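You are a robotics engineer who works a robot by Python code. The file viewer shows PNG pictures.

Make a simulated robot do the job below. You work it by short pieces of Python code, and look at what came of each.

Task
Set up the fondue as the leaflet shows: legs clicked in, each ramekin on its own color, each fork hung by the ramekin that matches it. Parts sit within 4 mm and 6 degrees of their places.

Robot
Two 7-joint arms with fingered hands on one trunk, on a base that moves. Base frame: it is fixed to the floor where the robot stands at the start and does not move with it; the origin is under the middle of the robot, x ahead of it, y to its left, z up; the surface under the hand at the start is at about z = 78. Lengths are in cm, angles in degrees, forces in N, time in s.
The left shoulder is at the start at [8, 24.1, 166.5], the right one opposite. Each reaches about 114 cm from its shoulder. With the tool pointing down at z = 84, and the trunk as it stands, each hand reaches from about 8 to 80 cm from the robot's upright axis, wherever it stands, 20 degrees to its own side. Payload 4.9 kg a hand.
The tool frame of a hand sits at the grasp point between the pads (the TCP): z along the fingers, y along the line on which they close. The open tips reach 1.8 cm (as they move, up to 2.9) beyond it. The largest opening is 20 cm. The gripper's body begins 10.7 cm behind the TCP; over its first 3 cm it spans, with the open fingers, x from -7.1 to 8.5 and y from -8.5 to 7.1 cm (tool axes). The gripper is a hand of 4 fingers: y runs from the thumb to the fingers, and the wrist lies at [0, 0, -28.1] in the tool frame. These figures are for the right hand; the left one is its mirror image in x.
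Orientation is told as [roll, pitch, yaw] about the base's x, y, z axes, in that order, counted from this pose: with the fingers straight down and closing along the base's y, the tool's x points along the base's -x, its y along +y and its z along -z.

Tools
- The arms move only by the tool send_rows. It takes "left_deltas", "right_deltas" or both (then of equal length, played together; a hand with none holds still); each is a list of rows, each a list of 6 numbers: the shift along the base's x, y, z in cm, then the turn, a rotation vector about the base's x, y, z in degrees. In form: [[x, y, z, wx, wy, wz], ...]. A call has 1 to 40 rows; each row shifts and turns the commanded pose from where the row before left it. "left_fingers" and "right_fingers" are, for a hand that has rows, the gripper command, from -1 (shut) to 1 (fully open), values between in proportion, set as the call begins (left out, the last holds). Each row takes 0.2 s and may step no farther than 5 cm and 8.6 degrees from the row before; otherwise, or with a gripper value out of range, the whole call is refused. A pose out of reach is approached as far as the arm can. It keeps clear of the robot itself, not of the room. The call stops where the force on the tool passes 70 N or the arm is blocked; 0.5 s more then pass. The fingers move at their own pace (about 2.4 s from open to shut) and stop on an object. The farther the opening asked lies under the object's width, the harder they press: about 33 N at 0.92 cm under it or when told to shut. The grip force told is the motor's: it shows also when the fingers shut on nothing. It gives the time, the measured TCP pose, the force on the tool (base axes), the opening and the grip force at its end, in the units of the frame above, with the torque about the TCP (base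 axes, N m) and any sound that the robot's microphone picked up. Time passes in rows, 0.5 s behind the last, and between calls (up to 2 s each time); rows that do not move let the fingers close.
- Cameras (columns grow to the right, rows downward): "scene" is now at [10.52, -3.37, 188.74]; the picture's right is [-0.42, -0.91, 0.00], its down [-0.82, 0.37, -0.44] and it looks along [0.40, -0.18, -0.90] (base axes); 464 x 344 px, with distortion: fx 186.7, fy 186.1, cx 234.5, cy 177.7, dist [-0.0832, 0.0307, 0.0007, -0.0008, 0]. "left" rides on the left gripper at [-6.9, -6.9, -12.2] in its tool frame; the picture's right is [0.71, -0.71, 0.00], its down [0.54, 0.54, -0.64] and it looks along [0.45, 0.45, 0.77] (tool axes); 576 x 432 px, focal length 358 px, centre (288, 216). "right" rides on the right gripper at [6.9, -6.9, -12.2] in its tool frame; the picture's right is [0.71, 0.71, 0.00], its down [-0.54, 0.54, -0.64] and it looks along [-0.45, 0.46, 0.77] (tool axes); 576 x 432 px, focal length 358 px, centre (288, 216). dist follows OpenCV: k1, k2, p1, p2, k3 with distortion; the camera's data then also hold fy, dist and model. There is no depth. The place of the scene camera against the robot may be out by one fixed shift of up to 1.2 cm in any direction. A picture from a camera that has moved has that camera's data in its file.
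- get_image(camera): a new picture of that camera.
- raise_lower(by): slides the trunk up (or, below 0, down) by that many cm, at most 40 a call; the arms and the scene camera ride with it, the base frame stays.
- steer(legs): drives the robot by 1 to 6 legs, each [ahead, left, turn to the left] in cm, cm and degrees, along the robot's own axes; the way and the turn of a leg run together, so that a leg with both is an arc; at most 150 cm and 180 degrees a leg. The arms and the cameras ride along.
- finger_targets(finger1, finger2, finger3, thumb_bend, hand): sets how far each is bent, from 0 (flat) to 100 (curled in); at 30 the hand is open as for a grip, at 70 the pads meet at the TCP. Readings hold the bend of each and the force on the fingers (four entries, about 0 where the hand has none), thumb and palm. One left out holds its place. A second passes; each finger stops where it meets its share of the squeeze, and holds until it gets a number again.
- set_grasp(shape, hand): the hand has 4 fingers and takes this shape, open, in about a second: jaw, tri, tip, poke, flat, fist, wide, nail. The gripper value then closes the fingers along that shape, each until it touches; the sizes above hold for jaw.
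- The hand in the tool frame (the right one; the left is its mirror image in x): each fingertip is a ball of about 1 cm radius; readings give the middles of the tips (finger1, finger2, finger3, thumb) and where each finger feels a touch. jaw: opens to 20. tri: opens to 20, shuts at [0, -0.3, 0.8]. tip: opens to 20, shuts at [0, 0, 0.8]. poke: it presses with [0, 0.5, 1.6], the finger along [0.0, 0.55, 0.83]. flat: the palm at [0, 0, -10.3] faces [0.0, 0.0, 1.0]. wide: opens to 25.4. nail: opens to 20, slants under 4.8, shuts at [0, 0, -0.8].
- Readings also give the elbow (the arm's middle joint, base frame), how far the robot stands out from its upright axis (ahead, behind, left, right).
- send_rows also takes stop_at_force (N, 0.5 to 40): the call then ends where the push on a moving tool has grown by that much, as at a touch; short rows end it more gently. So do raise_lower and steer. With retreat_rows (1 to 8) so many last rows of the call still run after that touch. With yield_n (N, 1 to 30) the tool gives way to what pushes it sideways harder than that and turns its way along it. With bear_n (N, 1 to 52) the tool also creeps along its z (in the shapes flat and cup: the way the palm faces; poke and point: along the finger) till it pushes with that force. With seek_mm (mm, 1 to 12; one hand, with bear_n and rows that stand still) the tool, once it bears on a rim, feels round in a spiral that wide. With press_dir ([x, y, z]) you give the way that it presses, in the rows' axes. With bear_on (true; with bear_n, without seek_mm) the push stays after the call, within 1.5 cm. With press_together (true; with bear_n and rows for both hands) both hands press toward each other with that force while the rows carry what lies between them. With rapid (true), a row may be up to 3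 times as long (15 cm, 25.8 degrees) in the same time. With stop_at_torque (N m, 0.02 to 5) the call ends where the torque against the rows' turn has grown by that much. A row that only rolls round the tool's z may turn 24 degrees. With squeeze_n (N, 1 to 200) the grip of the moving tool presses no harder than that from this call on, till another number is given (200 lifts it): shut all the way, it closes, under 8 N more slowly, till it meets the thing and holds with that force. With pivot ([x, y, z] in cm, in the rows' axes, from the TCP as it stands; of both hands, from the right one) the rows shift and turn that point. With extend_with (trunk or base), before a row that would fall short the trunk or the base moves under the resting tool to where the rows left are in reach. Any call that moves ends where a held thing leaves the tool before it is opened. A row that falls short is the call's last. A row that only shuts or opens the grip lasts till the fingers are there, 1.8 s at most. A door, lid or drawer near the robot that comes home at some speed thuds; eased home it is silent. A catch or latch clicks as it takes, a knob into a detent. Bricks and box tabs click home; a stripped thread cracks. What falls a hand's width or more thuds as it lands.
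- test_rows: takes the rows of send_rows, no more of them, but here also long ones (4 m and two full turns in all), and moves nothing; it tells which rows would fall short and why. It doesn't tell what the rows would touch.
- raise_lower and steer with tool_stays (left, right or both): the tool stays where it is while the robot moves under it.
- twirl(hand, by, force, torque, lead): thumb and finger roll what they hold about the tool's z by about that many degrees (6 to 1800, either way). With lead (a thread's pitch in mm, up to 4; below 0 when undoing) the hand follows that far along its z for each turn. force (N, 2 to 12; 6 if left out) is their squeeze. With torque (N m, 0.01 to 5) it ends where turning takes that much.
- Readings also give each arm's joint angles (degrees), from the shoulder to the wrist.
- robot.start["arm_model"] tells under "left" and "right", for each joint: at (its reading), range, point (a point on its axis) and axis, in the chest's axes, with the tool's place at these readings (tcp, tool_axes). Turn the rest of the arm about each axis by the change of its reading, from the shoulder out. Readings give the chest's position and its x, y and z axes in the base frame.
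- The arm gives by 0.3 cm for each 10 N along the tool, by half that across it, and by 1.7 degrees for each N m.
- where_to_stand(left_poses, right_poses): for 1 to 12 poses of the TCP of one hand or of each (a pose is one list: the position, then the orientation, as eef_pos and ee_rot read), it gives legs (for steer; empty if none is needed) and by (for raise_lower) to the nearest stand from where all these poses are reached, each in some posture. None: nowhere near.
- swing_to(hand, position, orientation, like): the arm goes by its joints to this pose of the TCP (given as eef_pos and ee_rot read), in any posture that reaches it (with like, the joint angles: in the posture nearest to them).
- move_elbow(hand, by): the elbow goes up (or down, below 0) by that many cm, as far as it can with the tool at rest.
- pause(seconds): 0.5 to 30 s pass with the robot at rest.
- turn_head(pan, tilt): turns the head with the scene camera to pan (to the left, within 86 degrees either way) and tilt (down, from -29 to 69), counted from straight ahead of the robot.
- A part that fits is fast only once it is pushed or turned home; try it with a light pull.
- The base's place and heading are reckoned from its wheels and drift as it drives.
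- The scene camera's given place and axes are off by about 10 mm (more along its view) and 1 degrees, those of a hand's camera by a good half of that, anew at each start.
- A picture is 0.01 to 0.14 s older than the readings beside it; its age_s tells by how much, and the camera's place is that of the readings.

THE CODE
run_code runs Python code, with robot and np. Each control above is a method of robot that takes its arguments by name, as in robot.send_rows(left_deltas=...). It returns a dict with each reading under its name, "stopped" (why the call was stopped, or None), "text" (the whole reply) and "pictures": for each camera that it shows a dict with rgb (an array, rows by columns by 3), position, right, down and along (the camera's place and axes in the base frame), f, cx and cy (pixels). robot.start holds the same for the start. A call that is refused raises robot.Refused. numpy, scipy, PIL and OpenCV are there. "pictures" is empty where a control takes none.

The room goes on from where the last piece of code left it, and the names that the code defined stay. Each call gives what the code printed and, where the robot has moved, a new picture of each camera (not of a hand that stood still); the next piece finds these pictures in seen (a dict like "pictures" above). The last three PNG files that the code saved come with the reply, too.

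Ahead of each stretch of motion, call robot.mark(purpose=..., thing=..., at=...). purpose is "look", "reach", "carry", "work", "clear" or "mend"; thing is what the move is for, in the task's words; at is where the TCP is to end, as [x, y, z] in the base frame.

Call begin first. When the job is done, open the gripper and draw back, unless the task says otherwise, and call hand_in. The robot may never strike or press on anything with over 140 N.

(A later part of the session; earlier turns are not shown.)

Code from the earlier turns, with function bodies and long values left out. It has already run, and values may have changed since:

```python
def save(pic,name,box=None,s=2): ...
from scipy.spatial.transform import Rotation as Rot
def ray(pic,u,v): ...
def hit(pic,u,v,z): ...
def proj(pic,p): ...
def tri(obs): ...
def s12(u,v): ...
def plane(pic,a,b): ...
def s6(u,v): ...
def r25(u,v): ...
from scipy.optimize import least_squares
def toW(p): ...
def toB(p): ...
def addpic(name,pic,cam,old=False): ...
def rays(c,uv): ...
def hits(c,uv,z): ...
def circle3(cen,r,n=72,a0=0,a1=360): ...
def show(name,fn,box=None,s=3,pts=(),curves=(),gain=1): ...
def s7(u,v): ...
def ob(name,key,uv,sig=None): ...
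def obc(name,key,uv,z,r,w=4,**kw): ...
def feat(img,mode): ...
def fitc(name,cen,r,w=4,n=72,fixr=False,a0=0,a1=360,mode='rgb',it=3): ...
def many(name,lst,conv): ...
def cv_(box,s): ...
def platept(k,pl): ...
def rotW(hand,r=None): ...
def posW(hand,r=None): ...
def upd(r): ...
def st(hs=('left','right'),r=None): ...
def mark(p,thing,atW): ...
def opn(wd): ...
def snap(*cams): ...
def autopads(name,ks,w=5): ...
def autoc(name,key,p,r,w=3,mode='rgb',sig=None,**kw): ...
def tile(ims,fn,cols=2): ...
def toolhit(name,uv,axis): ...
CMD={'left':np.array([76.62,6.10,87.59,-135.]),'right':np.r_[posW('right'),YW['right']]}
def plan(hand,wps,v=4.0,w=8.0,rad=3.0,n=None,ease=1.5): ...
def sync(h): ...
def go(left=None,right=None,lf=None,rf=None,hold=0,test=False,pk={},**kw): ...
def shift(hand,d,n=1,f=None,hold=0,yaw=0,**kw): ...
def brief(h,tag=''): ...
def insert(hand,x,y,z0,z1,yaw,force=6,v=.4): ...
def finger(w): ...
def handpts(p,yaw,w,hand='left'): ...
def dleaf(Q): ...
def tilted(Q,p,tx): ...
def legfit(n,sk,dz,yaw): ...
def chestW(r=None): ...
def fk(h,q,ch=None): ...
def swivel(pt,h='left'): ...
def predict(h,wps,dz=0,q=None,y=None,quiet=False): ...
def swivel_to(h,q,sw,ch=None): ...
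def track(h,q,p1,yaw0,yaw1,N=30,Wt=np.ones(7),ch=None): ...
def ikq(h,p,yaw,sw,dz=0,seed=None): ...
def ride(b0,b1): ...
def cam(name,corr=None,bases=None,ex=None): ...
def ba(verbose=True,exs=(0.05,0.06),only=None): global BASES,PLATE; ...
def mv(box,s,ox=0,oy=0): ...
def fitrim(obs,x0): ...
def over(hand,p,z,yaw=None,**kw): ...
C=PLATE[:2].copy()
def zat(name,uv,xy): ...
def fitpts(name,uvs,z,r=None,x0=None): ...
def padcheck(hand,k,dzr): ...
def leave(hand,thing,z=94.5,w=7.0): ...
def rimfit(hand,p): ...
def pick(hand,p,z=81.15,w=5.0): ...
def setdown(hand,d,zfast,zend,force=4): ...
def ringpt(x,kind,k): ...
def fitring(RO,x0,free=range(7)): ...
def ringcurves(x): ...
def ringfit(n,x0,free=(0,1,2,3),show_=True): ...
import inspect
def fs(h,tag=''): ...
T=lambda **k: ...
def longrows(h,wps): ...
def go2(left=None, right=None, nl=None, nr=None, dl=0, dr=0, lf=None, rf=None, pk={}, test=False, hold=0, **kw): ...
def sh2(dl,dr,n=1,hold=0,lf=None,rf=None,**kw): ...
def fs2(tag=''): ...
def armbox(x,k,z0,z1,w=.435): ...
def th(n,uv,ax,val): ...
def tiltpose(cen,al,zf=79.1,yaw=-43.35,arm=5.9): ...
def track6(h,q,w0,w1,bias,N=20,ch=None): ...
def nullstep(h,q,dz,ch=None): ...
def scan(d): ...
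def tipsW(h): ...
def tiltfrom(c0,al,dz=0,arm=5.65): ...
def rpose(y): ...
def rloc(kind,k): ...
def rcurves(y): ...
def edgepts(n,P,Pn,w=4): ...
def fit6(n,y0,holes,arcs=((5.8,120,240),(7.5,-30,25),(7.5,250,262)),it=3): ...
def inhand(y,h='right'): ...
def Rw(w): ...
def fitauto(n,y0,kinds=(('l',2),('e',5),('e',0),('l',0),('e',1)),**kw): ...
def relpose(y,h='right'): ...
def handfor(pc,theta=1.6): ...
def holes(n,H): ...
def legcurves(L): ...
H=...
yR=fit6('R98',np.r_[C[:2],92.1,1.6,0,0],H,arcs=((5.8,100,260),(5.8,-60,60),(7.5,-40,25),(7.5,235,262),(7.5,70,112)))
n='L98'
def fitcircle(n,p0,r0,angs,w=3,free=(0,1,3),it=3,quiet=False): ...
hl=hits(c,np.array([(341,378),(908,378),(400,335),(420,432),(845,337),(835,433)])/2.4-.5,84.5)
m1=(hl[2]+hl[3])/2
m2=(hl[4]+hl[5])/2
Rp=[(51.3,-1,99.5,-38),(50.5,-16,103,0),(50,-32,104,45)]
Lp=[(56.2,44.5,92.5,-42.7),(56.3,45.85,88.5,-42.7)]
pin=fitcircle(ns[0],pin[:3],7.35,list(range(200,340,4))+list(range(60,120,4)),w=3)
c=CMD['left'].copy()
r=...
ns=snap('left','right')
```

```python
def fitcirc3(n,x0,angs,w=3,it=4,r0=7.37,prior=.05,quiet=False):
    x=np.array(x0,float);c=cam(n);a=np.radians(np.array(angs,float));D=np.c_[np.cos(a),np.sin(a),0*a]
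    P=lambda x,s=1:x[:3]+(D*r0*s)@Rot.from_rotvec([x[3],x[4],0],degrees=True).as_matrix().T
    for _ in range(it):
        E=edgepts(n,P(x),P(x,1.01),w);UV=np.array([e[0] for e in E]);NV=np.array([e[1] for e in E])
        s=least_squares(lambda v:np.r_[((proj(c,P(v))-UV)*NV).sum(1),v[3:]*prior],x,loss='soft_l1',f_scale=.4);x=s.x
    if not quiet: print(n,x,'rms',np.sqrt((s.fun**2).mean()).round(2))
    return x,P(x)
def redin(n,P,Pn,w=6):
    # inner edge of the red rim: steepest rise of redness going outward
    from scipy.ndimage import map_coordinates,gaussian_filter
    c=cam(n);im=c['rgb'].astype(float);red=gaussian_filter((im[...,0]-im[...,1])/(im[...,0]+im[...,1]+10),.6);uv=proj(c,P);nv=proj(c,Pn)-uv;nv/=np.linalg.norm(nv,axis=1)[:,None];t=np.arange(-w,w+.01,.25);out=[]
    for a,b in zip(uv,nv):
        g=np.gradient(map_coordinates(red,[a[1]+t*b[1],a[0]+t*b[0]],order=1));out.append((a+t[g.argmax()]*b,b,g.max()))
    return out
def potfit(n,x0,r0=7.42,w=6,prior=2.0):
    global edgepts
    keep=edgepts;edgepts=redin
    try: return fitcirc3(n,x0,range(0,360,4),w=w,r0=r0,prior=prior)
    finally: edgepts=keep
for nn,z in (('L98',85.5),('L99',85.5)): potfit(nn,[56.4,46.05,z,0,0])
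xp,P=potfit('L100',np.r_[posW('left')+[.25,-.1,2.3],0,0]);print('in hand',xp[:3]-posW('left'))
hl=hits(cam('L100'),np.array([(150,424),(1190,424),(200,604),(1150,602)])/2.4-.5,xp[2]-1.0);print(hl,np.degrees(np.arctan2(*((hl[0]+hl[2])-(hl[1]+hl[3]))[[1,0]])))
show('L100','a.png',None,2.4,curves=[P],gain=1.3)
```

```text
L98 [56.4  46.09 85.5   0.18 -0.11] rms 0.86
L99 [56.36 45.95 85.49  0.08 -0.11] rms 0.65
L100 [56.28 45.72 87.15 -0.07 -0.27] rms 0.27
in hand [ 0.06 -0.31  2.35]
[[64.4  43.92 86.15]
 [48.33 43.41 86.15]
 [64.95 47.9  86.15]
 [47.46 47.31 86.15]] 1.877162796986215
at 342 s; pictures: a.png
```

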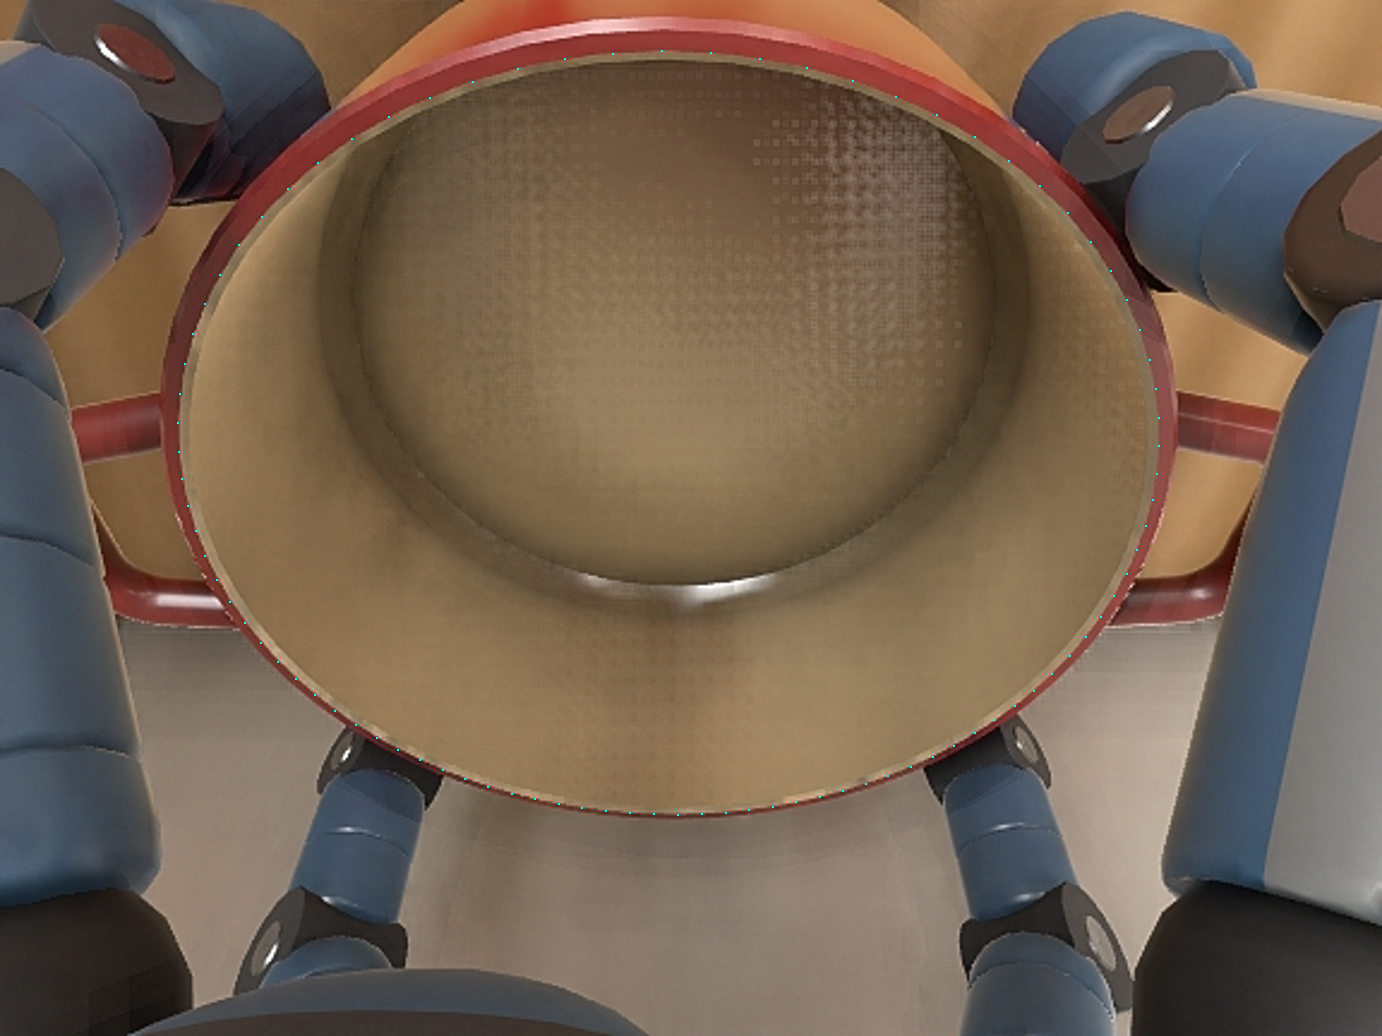

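```python
Cr=np.array([51.17,-0.14])
tx,ty=Cr+[.31,.06]
Lp=[(56,44.5,91,-44),(55,34,100.5,-62),(52,8,101,-125),(tx,ty,99.6,-133.1)]
go(left=Lp,test=True,pk=dict(v=3,rad=5,ease=2.5))
r=go(left=Lp,pk=dict(v=3,rad=5,ease=2.5),hold=2);fs('left','over ring');print([l for l in r['text'].split('\n') if 'reach' in l],r['left_ee_rot'])
ns=snap('left','right')
xp,P=potfit(ns[0],np.r_[posW('left')+[-.3,-.06,2.35],0,0]);print('in hand',xp[:3]-posW('left'))
yR[2]=92.2
show(ns[0],'a.png',None,2.4,curves=[P]+rcurves(yR),gain=1.3);show(ns[1],'b.png',(180,270,400,432),6,curves=[P,circle3(xp[:3]-[0,0,7.0],7.6,100)]+rcurves(yR))
```

```text
21 every row is in reach
over ring pos [51.46  0.11 99.89] F [  0.1    0.07 -15.24] T [ 0.01 -0.02  0.02] w 14.7 gf 21.4 ff [21.9, 20.3, 19.6, 0.0, 16.5, 0.0] tips [[-8.57, 0.0, 0.77], [-0.06, 8.18, 0.76], [8.02, 0.04, 0.82], [0.02, -8.36, 0.91]] None None
[] [0.1, 0.1, 179.7]
pics ['L101', 'R101']
L101 [ 51.08  -0.25 102.21  -0.78   0.68] rms 1.47
in hand [-0.39 -0.36  2.32]
at 347 s; pictures: scene, left, a.png, b.png
```

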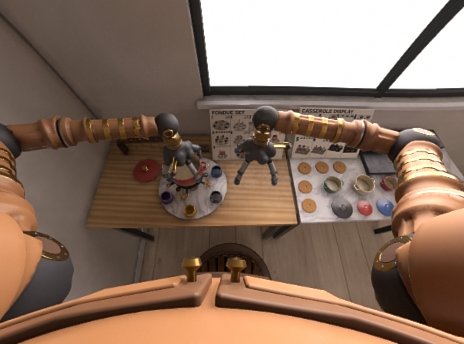

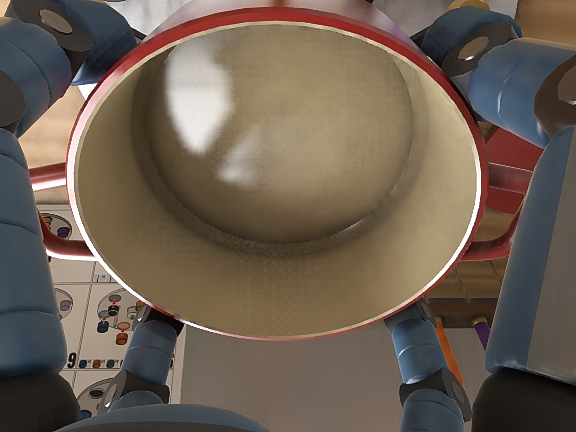

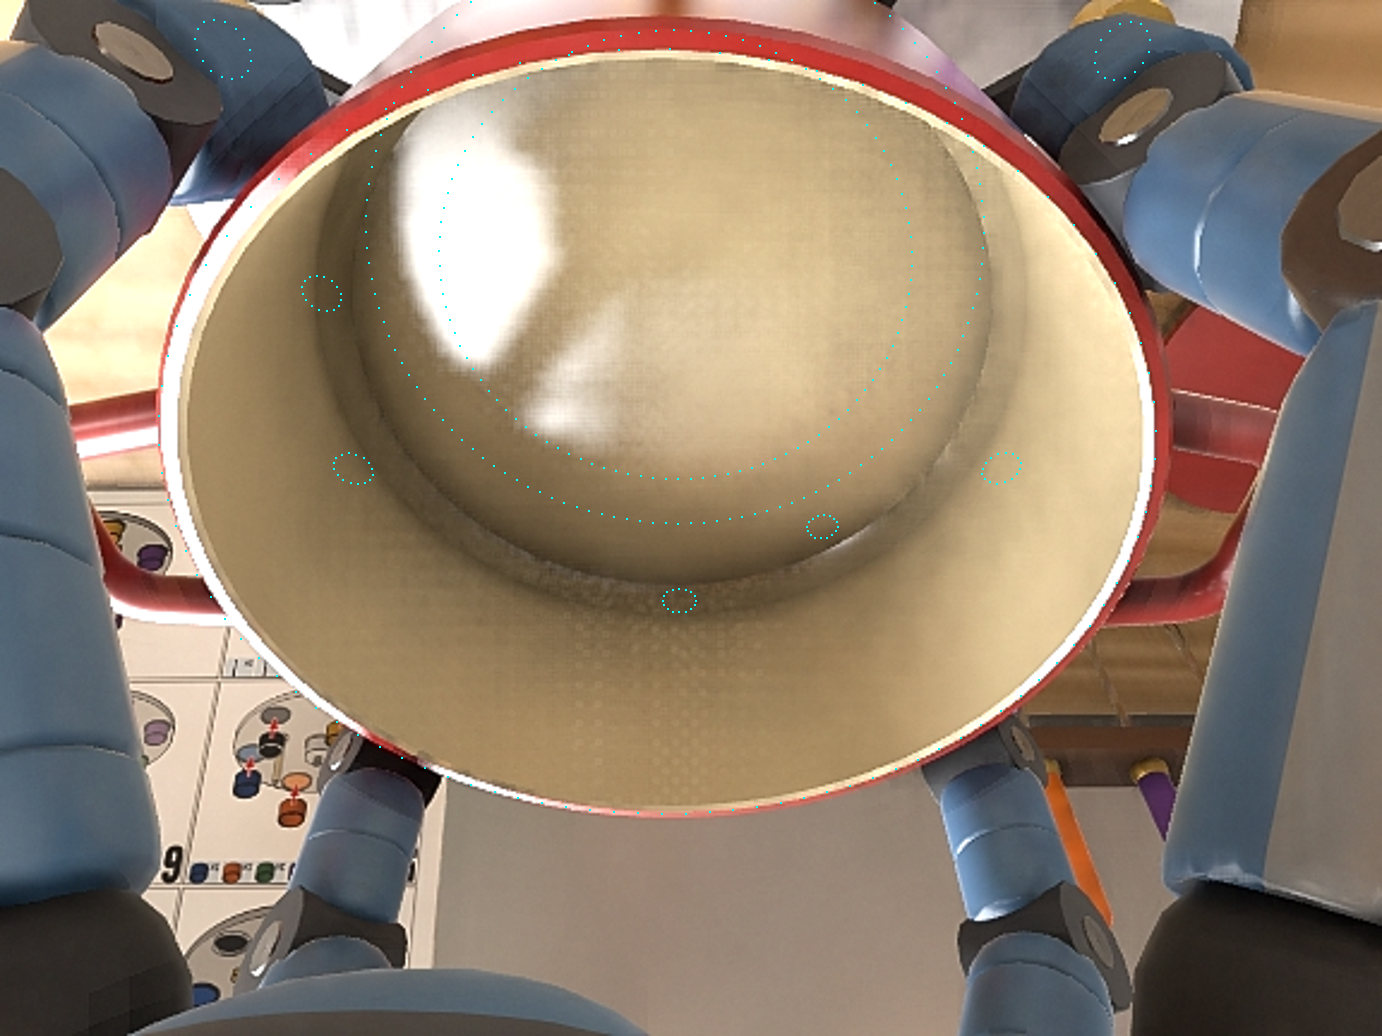

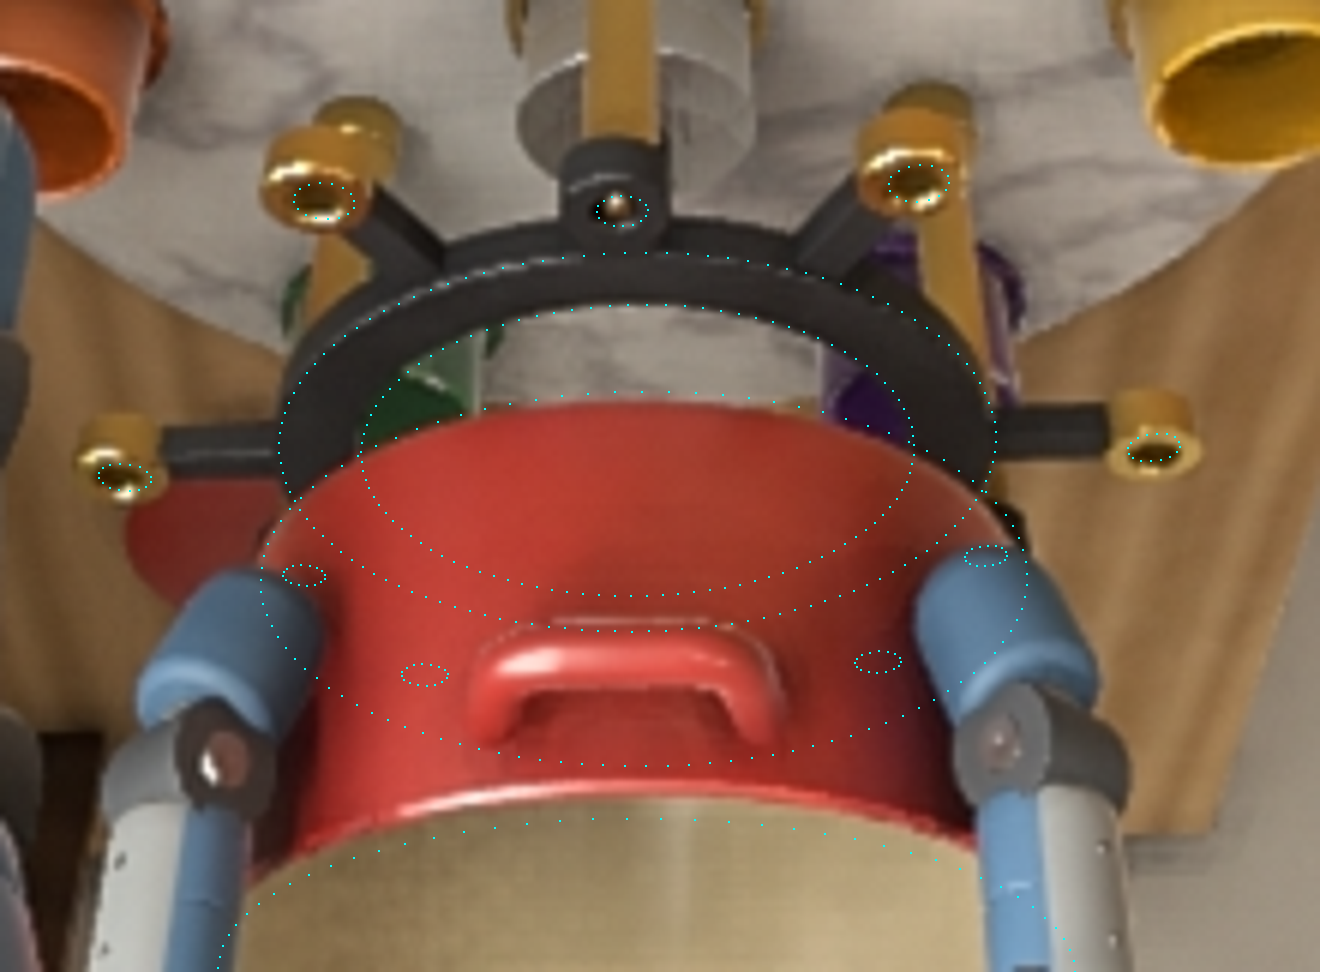

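```python
xx=np.r_[yR[:2],92.25,1.5,10.84,8.82,0]
cv=armbox(xx,2,91.45,92.2,.4)+armbox(xx,4,91.45,92.2,.4)+[circle3(np.r_[ringpt(xx,'e',2)[:2],91.4],.97,60),circle3(np.r_[ringpt(xx,'e',2)[:2],92.25],.97,60),circle3(np.r_[ringpt(xx,'l',1)[:2],92.25],1,60),circle3(np.r_[C[:2],79.8],19.3,400)]
tile([show('L101',None,(100,0,190,70),7,curves=cv,gain=1.2),show('L101',None,(350,0,530,70),7,curves=cv,gain=1.2)],'a.png',cols=1)
c=cam('L101');print(hits(c,[(1243/2.4,5/2.4),(1236/2.4,60/2.4)],79.8))
xp,P=potfit('L101',np.r_[posW('left')+[-.3,-.1,2.35],0,0],w=2,prior=10);print(xp[:3]-posW('left'))
```

```text
[[46.5  18.24 79.8 ]
 [48.12 18.72 79.8 ]]
L101 [ 51.09   0.02 102.41   0.03  -0.11] rms 1.39
[-0.37 -0.1   2.52]
at 347 s; pictures: a.png
```

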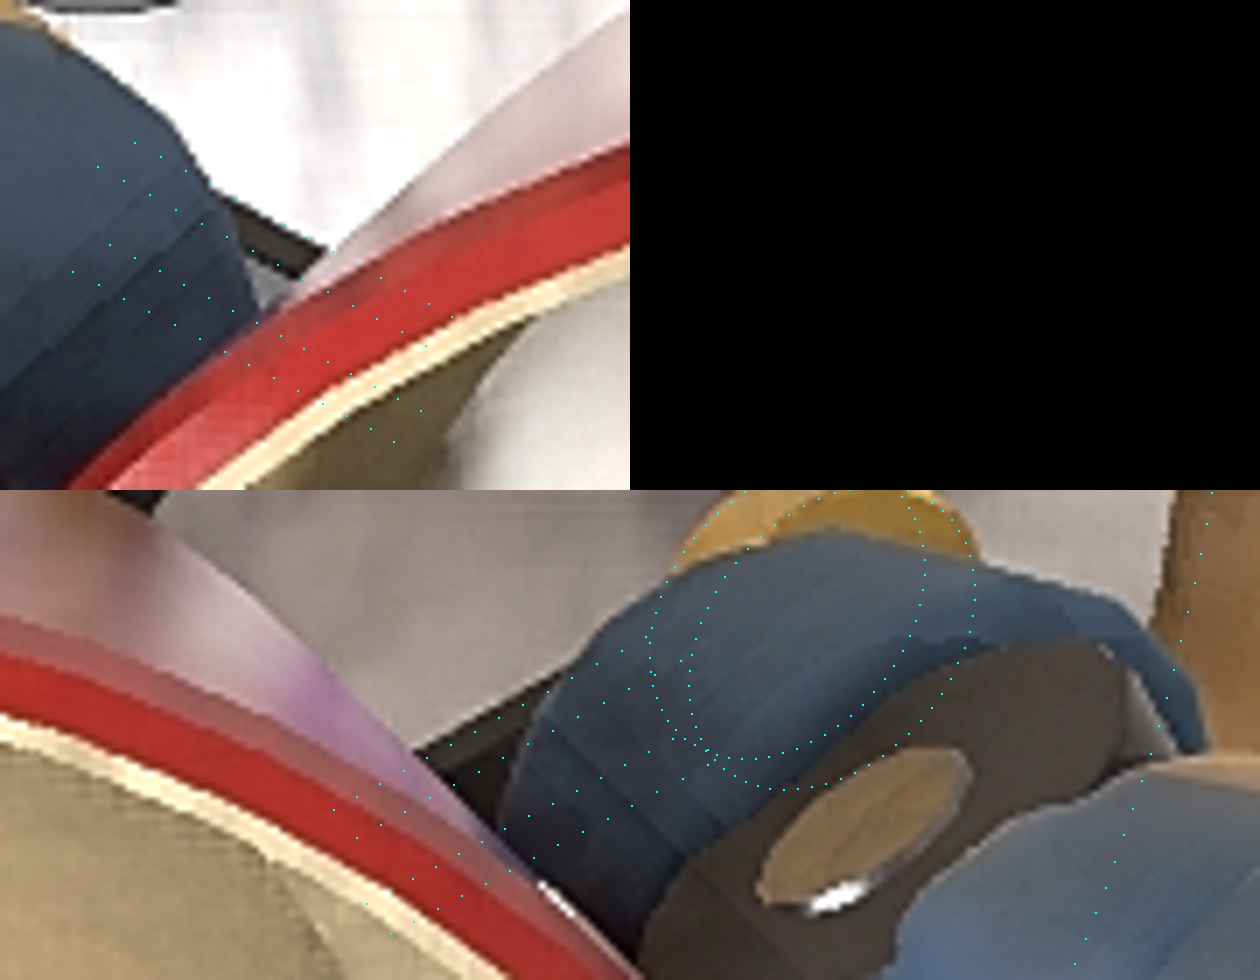

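```python
c=CMD['left'].copy();x_,y_=c[0]+.08,c[1]-.13
r=go(left=[(x_,y_,97.9,c[3])],pk=dict(v=1));fs('left')
r=insert('left',x_,y_,97.7,96.0,c[3],force=12,v=.3)
r=upd(robot.pause(seconds=.5));fs('left')
ns=snap('left','right')
show(ns[0],'a.png',None,2.4,curves=rcurves(yR),gain=1.2);show(ns[1],'b.png',(180,270,400,432),6)
```

```text
pos [51.61 -0.2  98.1 ] F [  0.43  -0.27 -15.3 ] T [ 0.03 -0.04 -0.02] w 14.7 gf 22.2 ff [22.1, 21.0, 19.5, 0.0, 16.3, 0.0] tips [[-8.57, 0.0, 0.77], [-0.06, 8.18, 0.76], [8.02, 0.04, 0.82], [0.02, -8.36, 0.91]] None None
insert t 349.8 [51.56 -0.21 96.83] F [ -0.27   1.62 -12.1 ] w 14.66 elbowY 34.4 stopped in row 8 (left hand): the force on the tool changed by as much []
 pos [51.55 -0.23 96.83] F [  0.12   0.73 -12.94] T [ 0.07 -0.04  0.04] w 14.66 gf 21.9 ff [22.4, 21.0, 19.7, 0.1, 16.4, 0.1] tips [[-8.57, 0.0, 0.77], [-0.06, 8.18, 0.76], [8.02, 0.04, 0.82], [0.02, -8.36, 0.91]] None None
pics ['L102', 'R102']
at 350 s; pictures: scene, left, a.png, b.png
```

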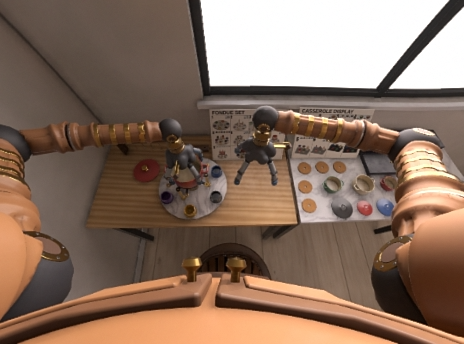

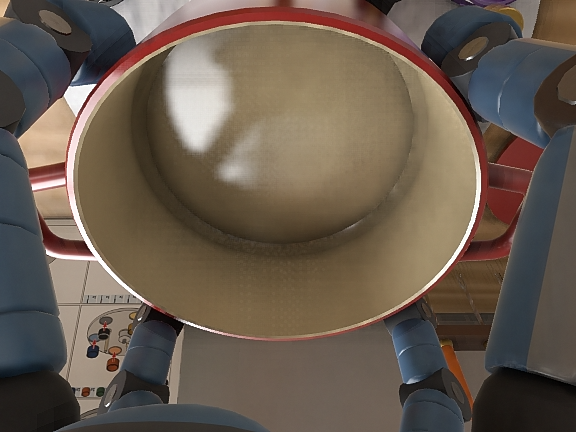

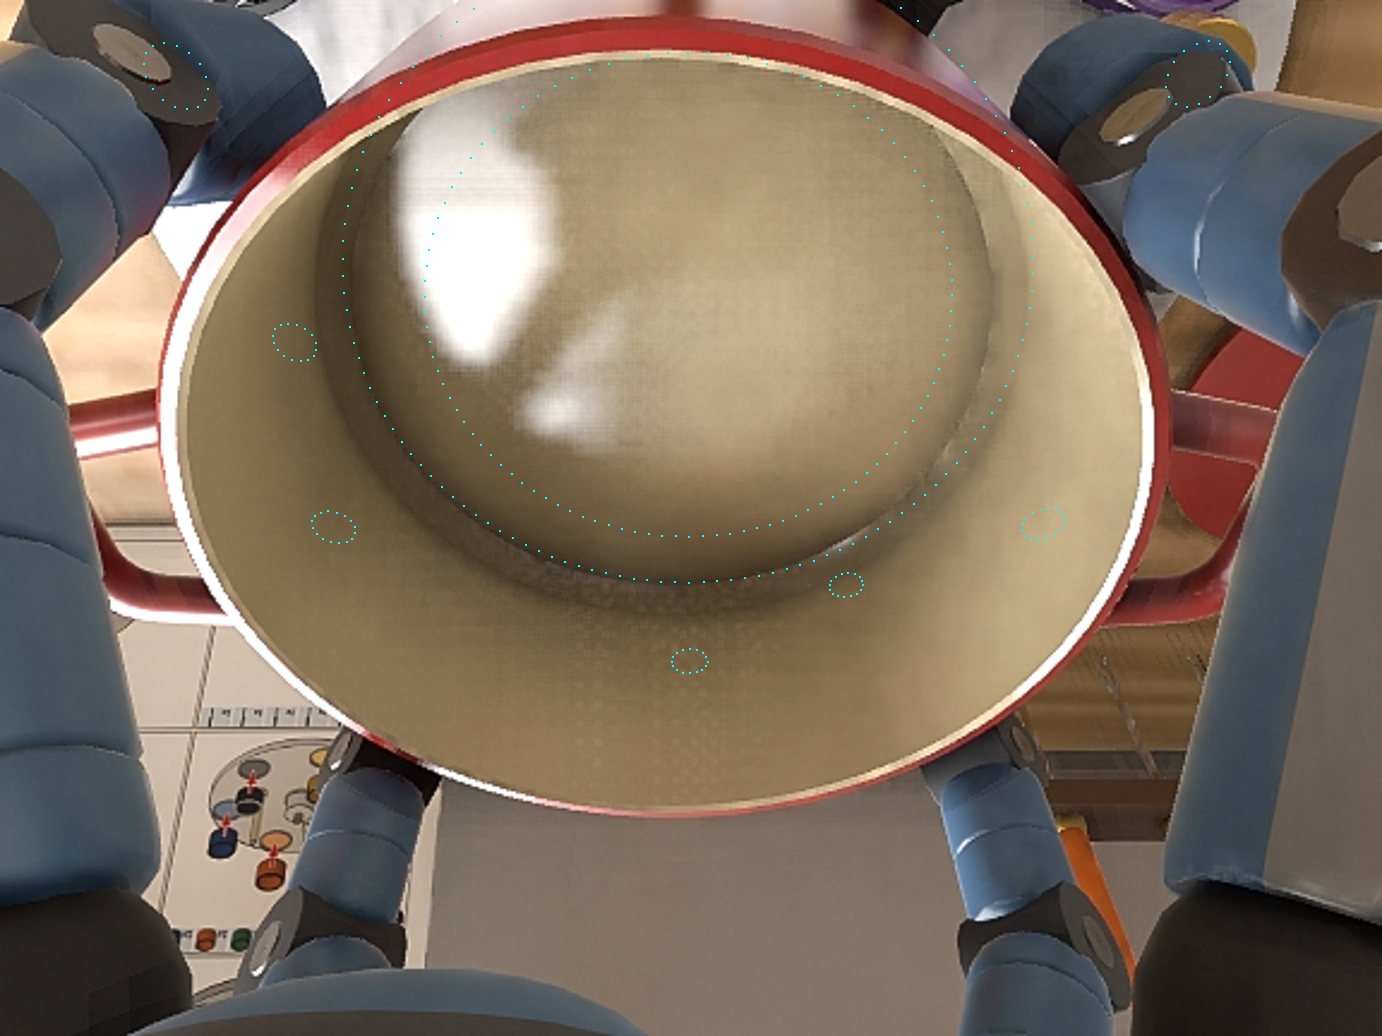

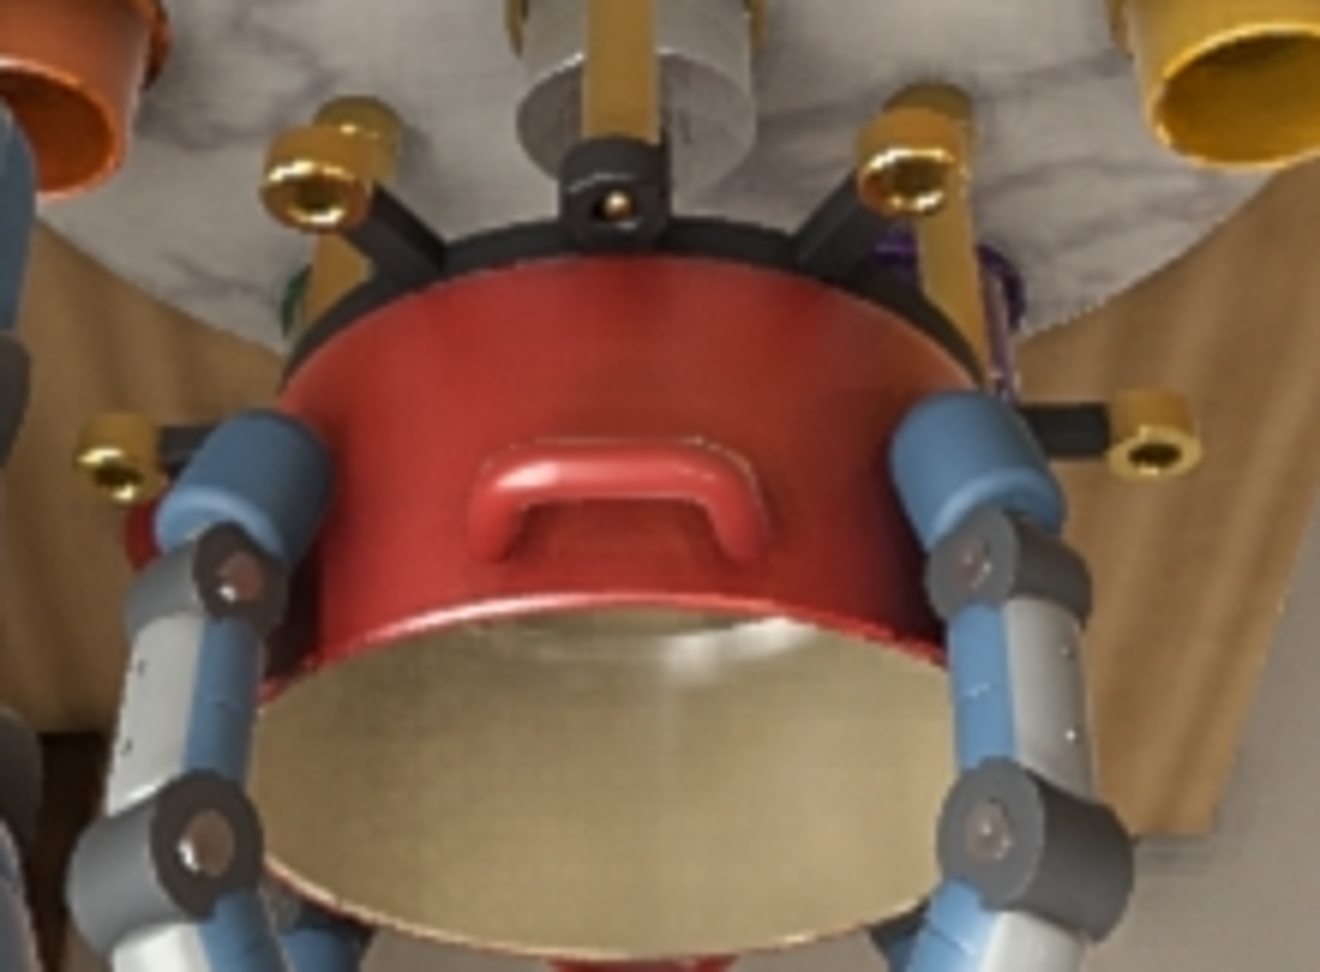

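```python
r=shift('left',[0,.2,0],1,hold=2);fs('left')
n=snap('left')[0]
r=shift('left',[0,0,-.4],2,hold=2);fs('left')
ns=snap('left','right')
xx=np.r_[yR[:2],92.25,1.5,10.84,8.82,0]
cv=[circle3(np.r_[ringpt(xx,'e',2)[:2],91.4],.97,60),circle3(np.r_[ringpt(xx,'e',2)[:2],92.25],.97,60),circle3(np.r_[ringpt(xx,'l',1)[:2],92.25],1,60),circle3(np.r_[yR[:2],99.15],7.42,150)]
show(ns[0],'a.png',None,2.6,curves=cv,gain=1.2);show(ns[1],'b.png',(180,270,400,432),6)
```

```text
pos [51.54 -0.17 97.01] F [ -0.18  -0.64 -13.14] T [ 0.02 -0.03  0.  ] w 14.66 gf 22.2 ff [22.7, 21.1, 19.5, 0.1, 16.2, 0.0] tips [[-8.57, 0.0, 0.77], [-0.06, 8.18, 0.76], [8.02, 0.04, 0.82], [0.02, -8.36, 0.91]] None None
pics ['L103']
 pos [51.54 -0.15 96.96] F [ 1.39 -1.04 -1.77] T [-0.03 -0.02 -0.04] w 14.63 gf 22.0 ff [21.6, 22.0, 20.2, 0.1, 16.1, 0.0] tips [[-8.57, 0.0, 0.77], [-0.06, 8.18, 0.76], [8.02, 0.04, 0.82], [0.02, -8.36, 0.91]] None None
pics ['L104', 'R104']
at 352 s; pictures: scene, a.png, b.png
```

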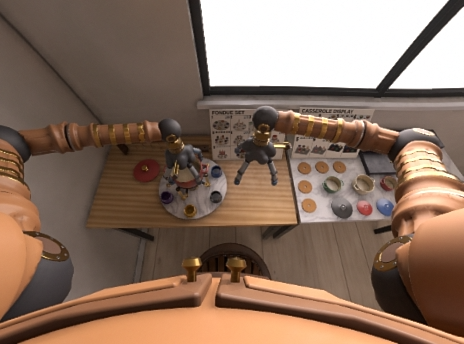

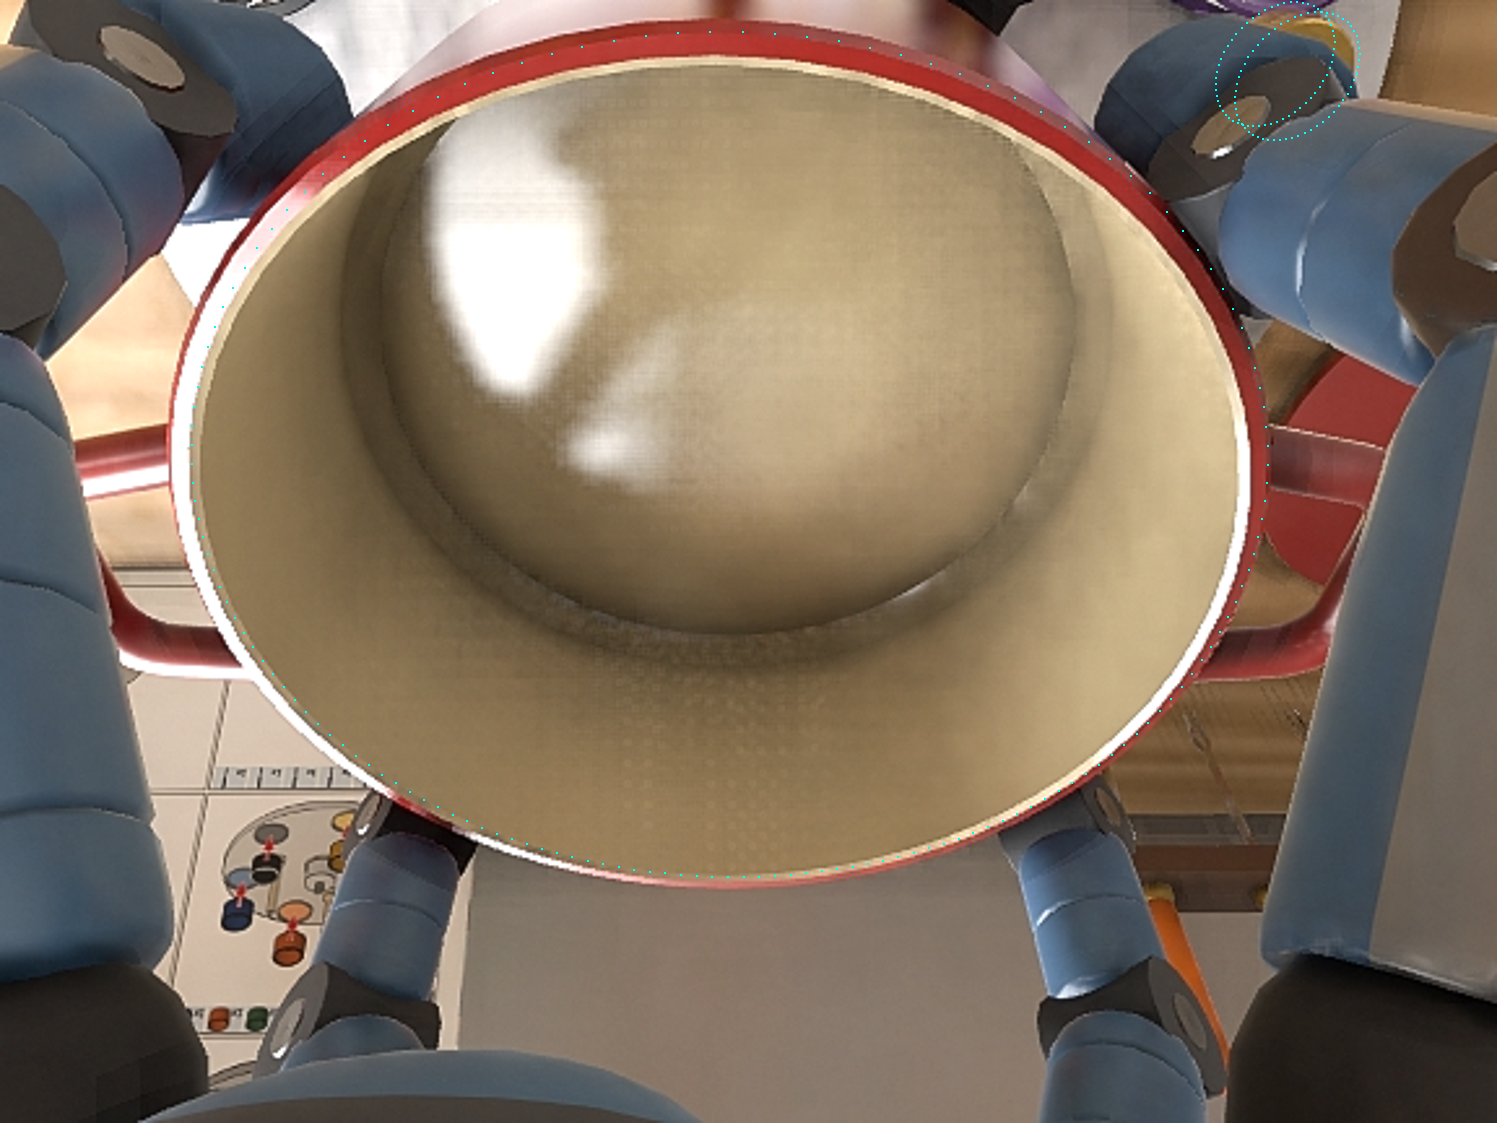

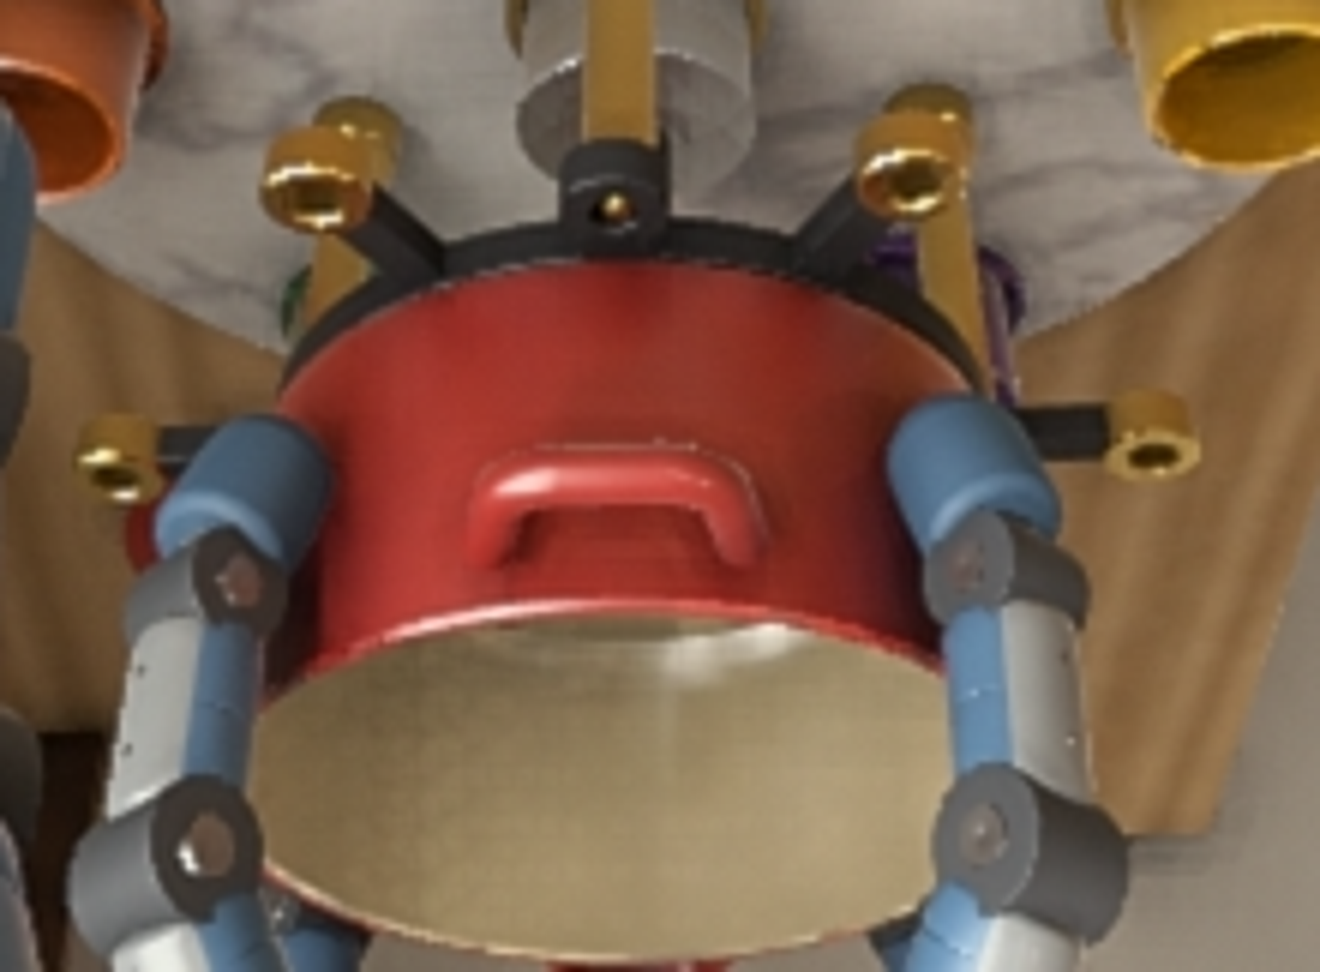

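```python
mark('clear','pot',[52,2,104])
r=shift('left',[-.15,0,-.05],1,f=opn(17.4),hold=2,squeeze_n=200);fs('left','open')
if max(r['left_finger forces'])<1.5:
    c=CMD['left'].copy();r=go(left=[(c[0],c[1],103.3,c[3])],pk=dict(v=2.5));fs('left','up')
ns=snap('left','right')
show(ns[0],'a.png',None,2.4,curves=[circle3(np.r_[yR[:2],99.25],7.42,150)]+rcurves(np.r_[yR[:2],92.25,1.5,0,0])[2:],gain=1.1)
K=np.array([61.06,28.58,82.25])
tile([show('L71',None,(110,115,190,195),8,gain=1.3,pts=[K]),show(ns[1],None,(180,270,400,432),4)],'b.png')
```

```text
open pos [51.48  0.03 96.44] F [ 0.3  -0.18  0.78] T [-0.06  0.   -0.01] w 17.47 gf 0.0 ff [0.0, 0.0, 0.1, 0.1, 0.0, 0.0] tips [[-9.72, -0.04, 0.77], [-0.02, 9.69, 0.82], [9.61, 0.03, 0.78], [-0.02, -9.7, 0.82]] None None
up pos [ 51.38   0.13 103.3 ] F [-0.06 -0.36 -0.2 ] T [-0.02 -0.04 -0.02] w 17.47 gf 0.0 ff [0.1, 0.0, 0.0, 0.0, 0.0, 0.0] tips [[-9.72, -0.04, 0.77], [-0.02, 9.69, 0.82], [9.61, 0.03, 0.78], [-0.02, -9.7, 0.82]] None None
pics ['L105', 'R105']
at 355 s; pictures: scene, left, a.png, b.png
```

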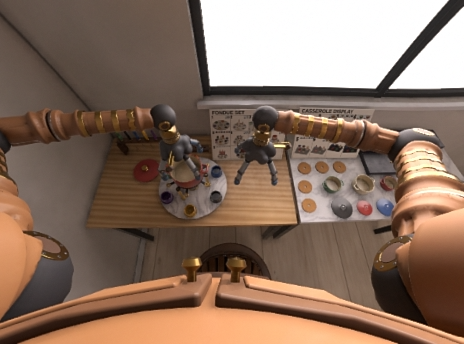

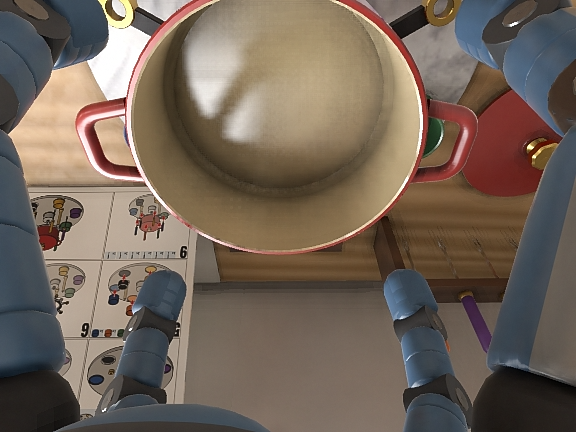

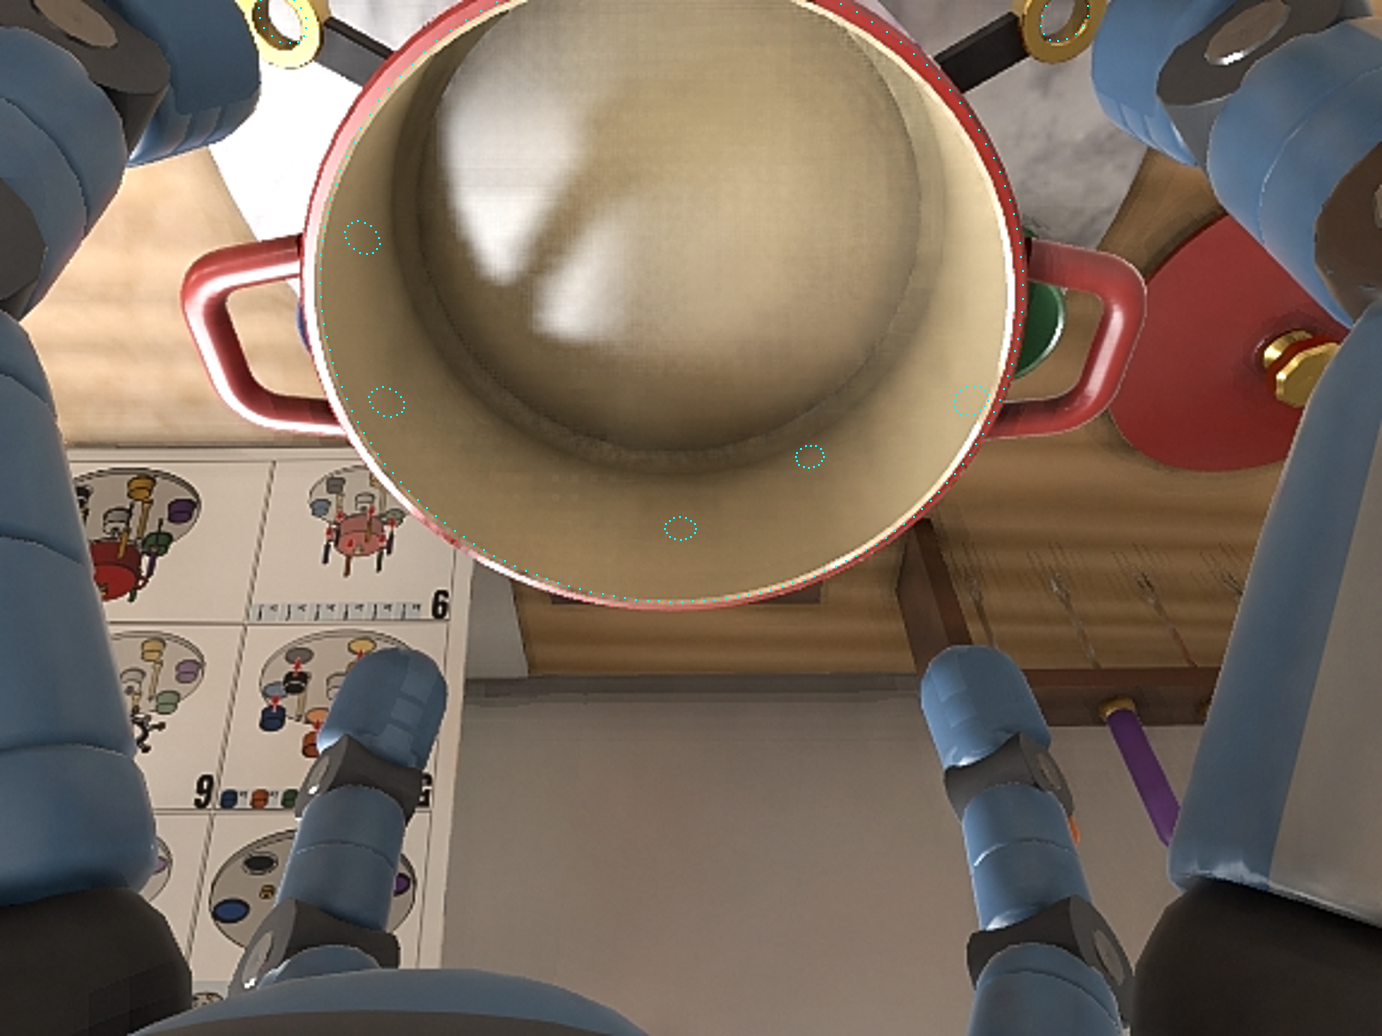

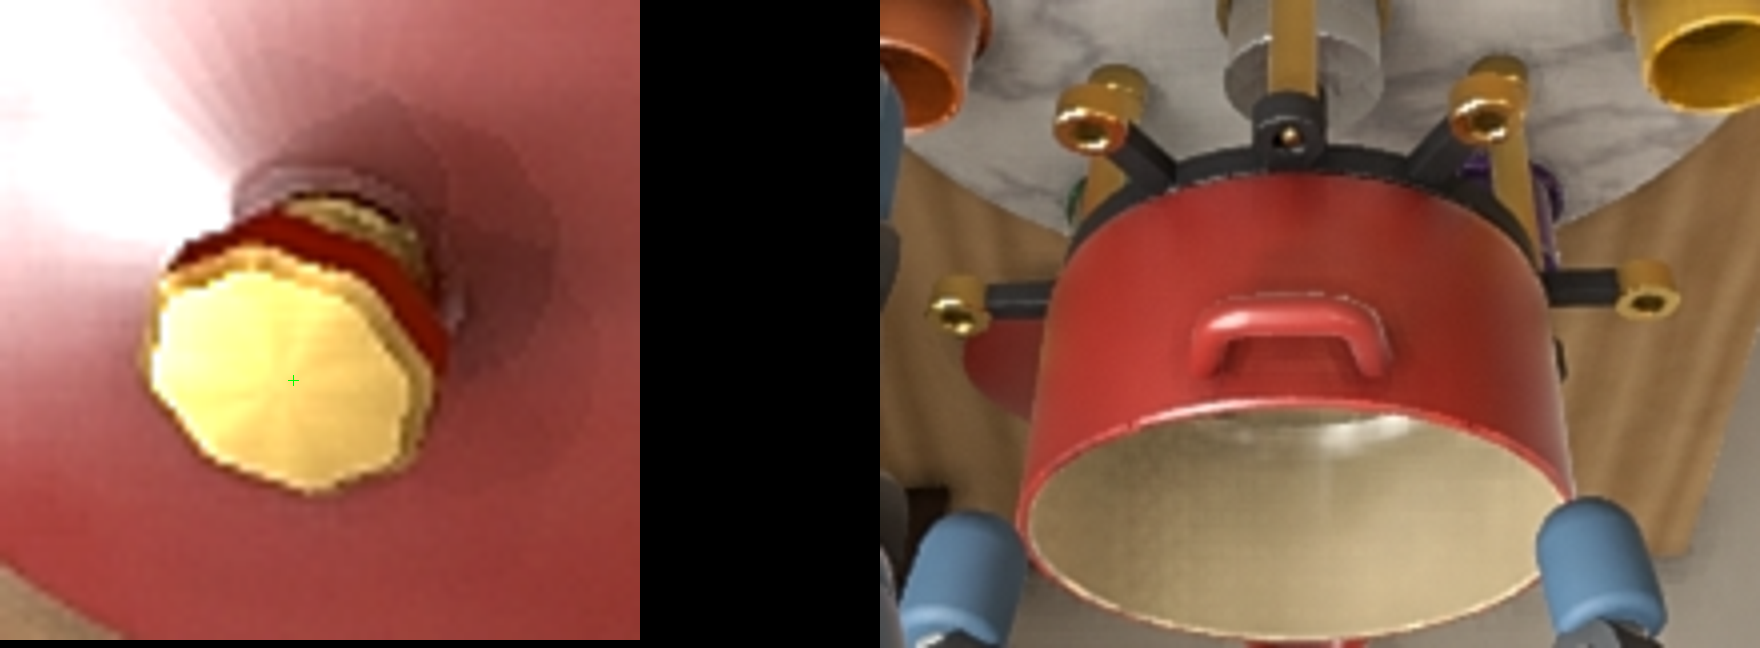

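```python
c=cam('L105');hl=hits(c,np.array([(292,257),(1040,258),(325,417),(1000,419)])/2.4-.5,98.25);print(hl,'axis',np.degrees(np.arctan2(*((hl[1]+hl[3])-(hl[0]+hl[2]))[[1,0]])))
xp,P=potfit('L105',np.r_[yR[:2],99.25,0,0],w=3,prior=10)
def prof(K,spec): return [circle3([K[0],K[1],z],rr,40) for rr,z in spec]
K=np.array([61.02,28.5,82.25])
spec=[(1.35,82.25),(1.45,81.3),(.9,80.1)]
ims=[]
for nn in ('L71','L105','R99','R100'):
    uv=proj(cam(nn),K-[0,0,1])[0];h=30 if nn[0]=='L' else 15
    ims.append(show(nn,None,(uv[0]-h,uv[1]-h,uv[0]+h,uv[1]+h),330/h,curves=prof(K,spec),gain=1.3))
tile(ims,'a.png')
lid=fitcircle('L71',[61.06,28.55,78.7],7.7,range(0,360,5),w=4,free=(0,1,2,3))
show('L71','b.png',(50,40,260,230),6,curves=[circle3(lid[:3],lid[3],100)],gain=1.3)
```

```text
[[49.39 -8.3  98.25]
 [49.04  7.59 98.25]
 [53.44 -8.61 98.25]
 [53.12  7.79 98.25]] axis 91.17979799025913
L105 [51.31 -0.35 99.52 -0.79  1.19] rms 1.97
L71 circle [93.49  6.39 22.86 21.89] rms 0.67
at 355 s; pictures: a.png, b.png
```

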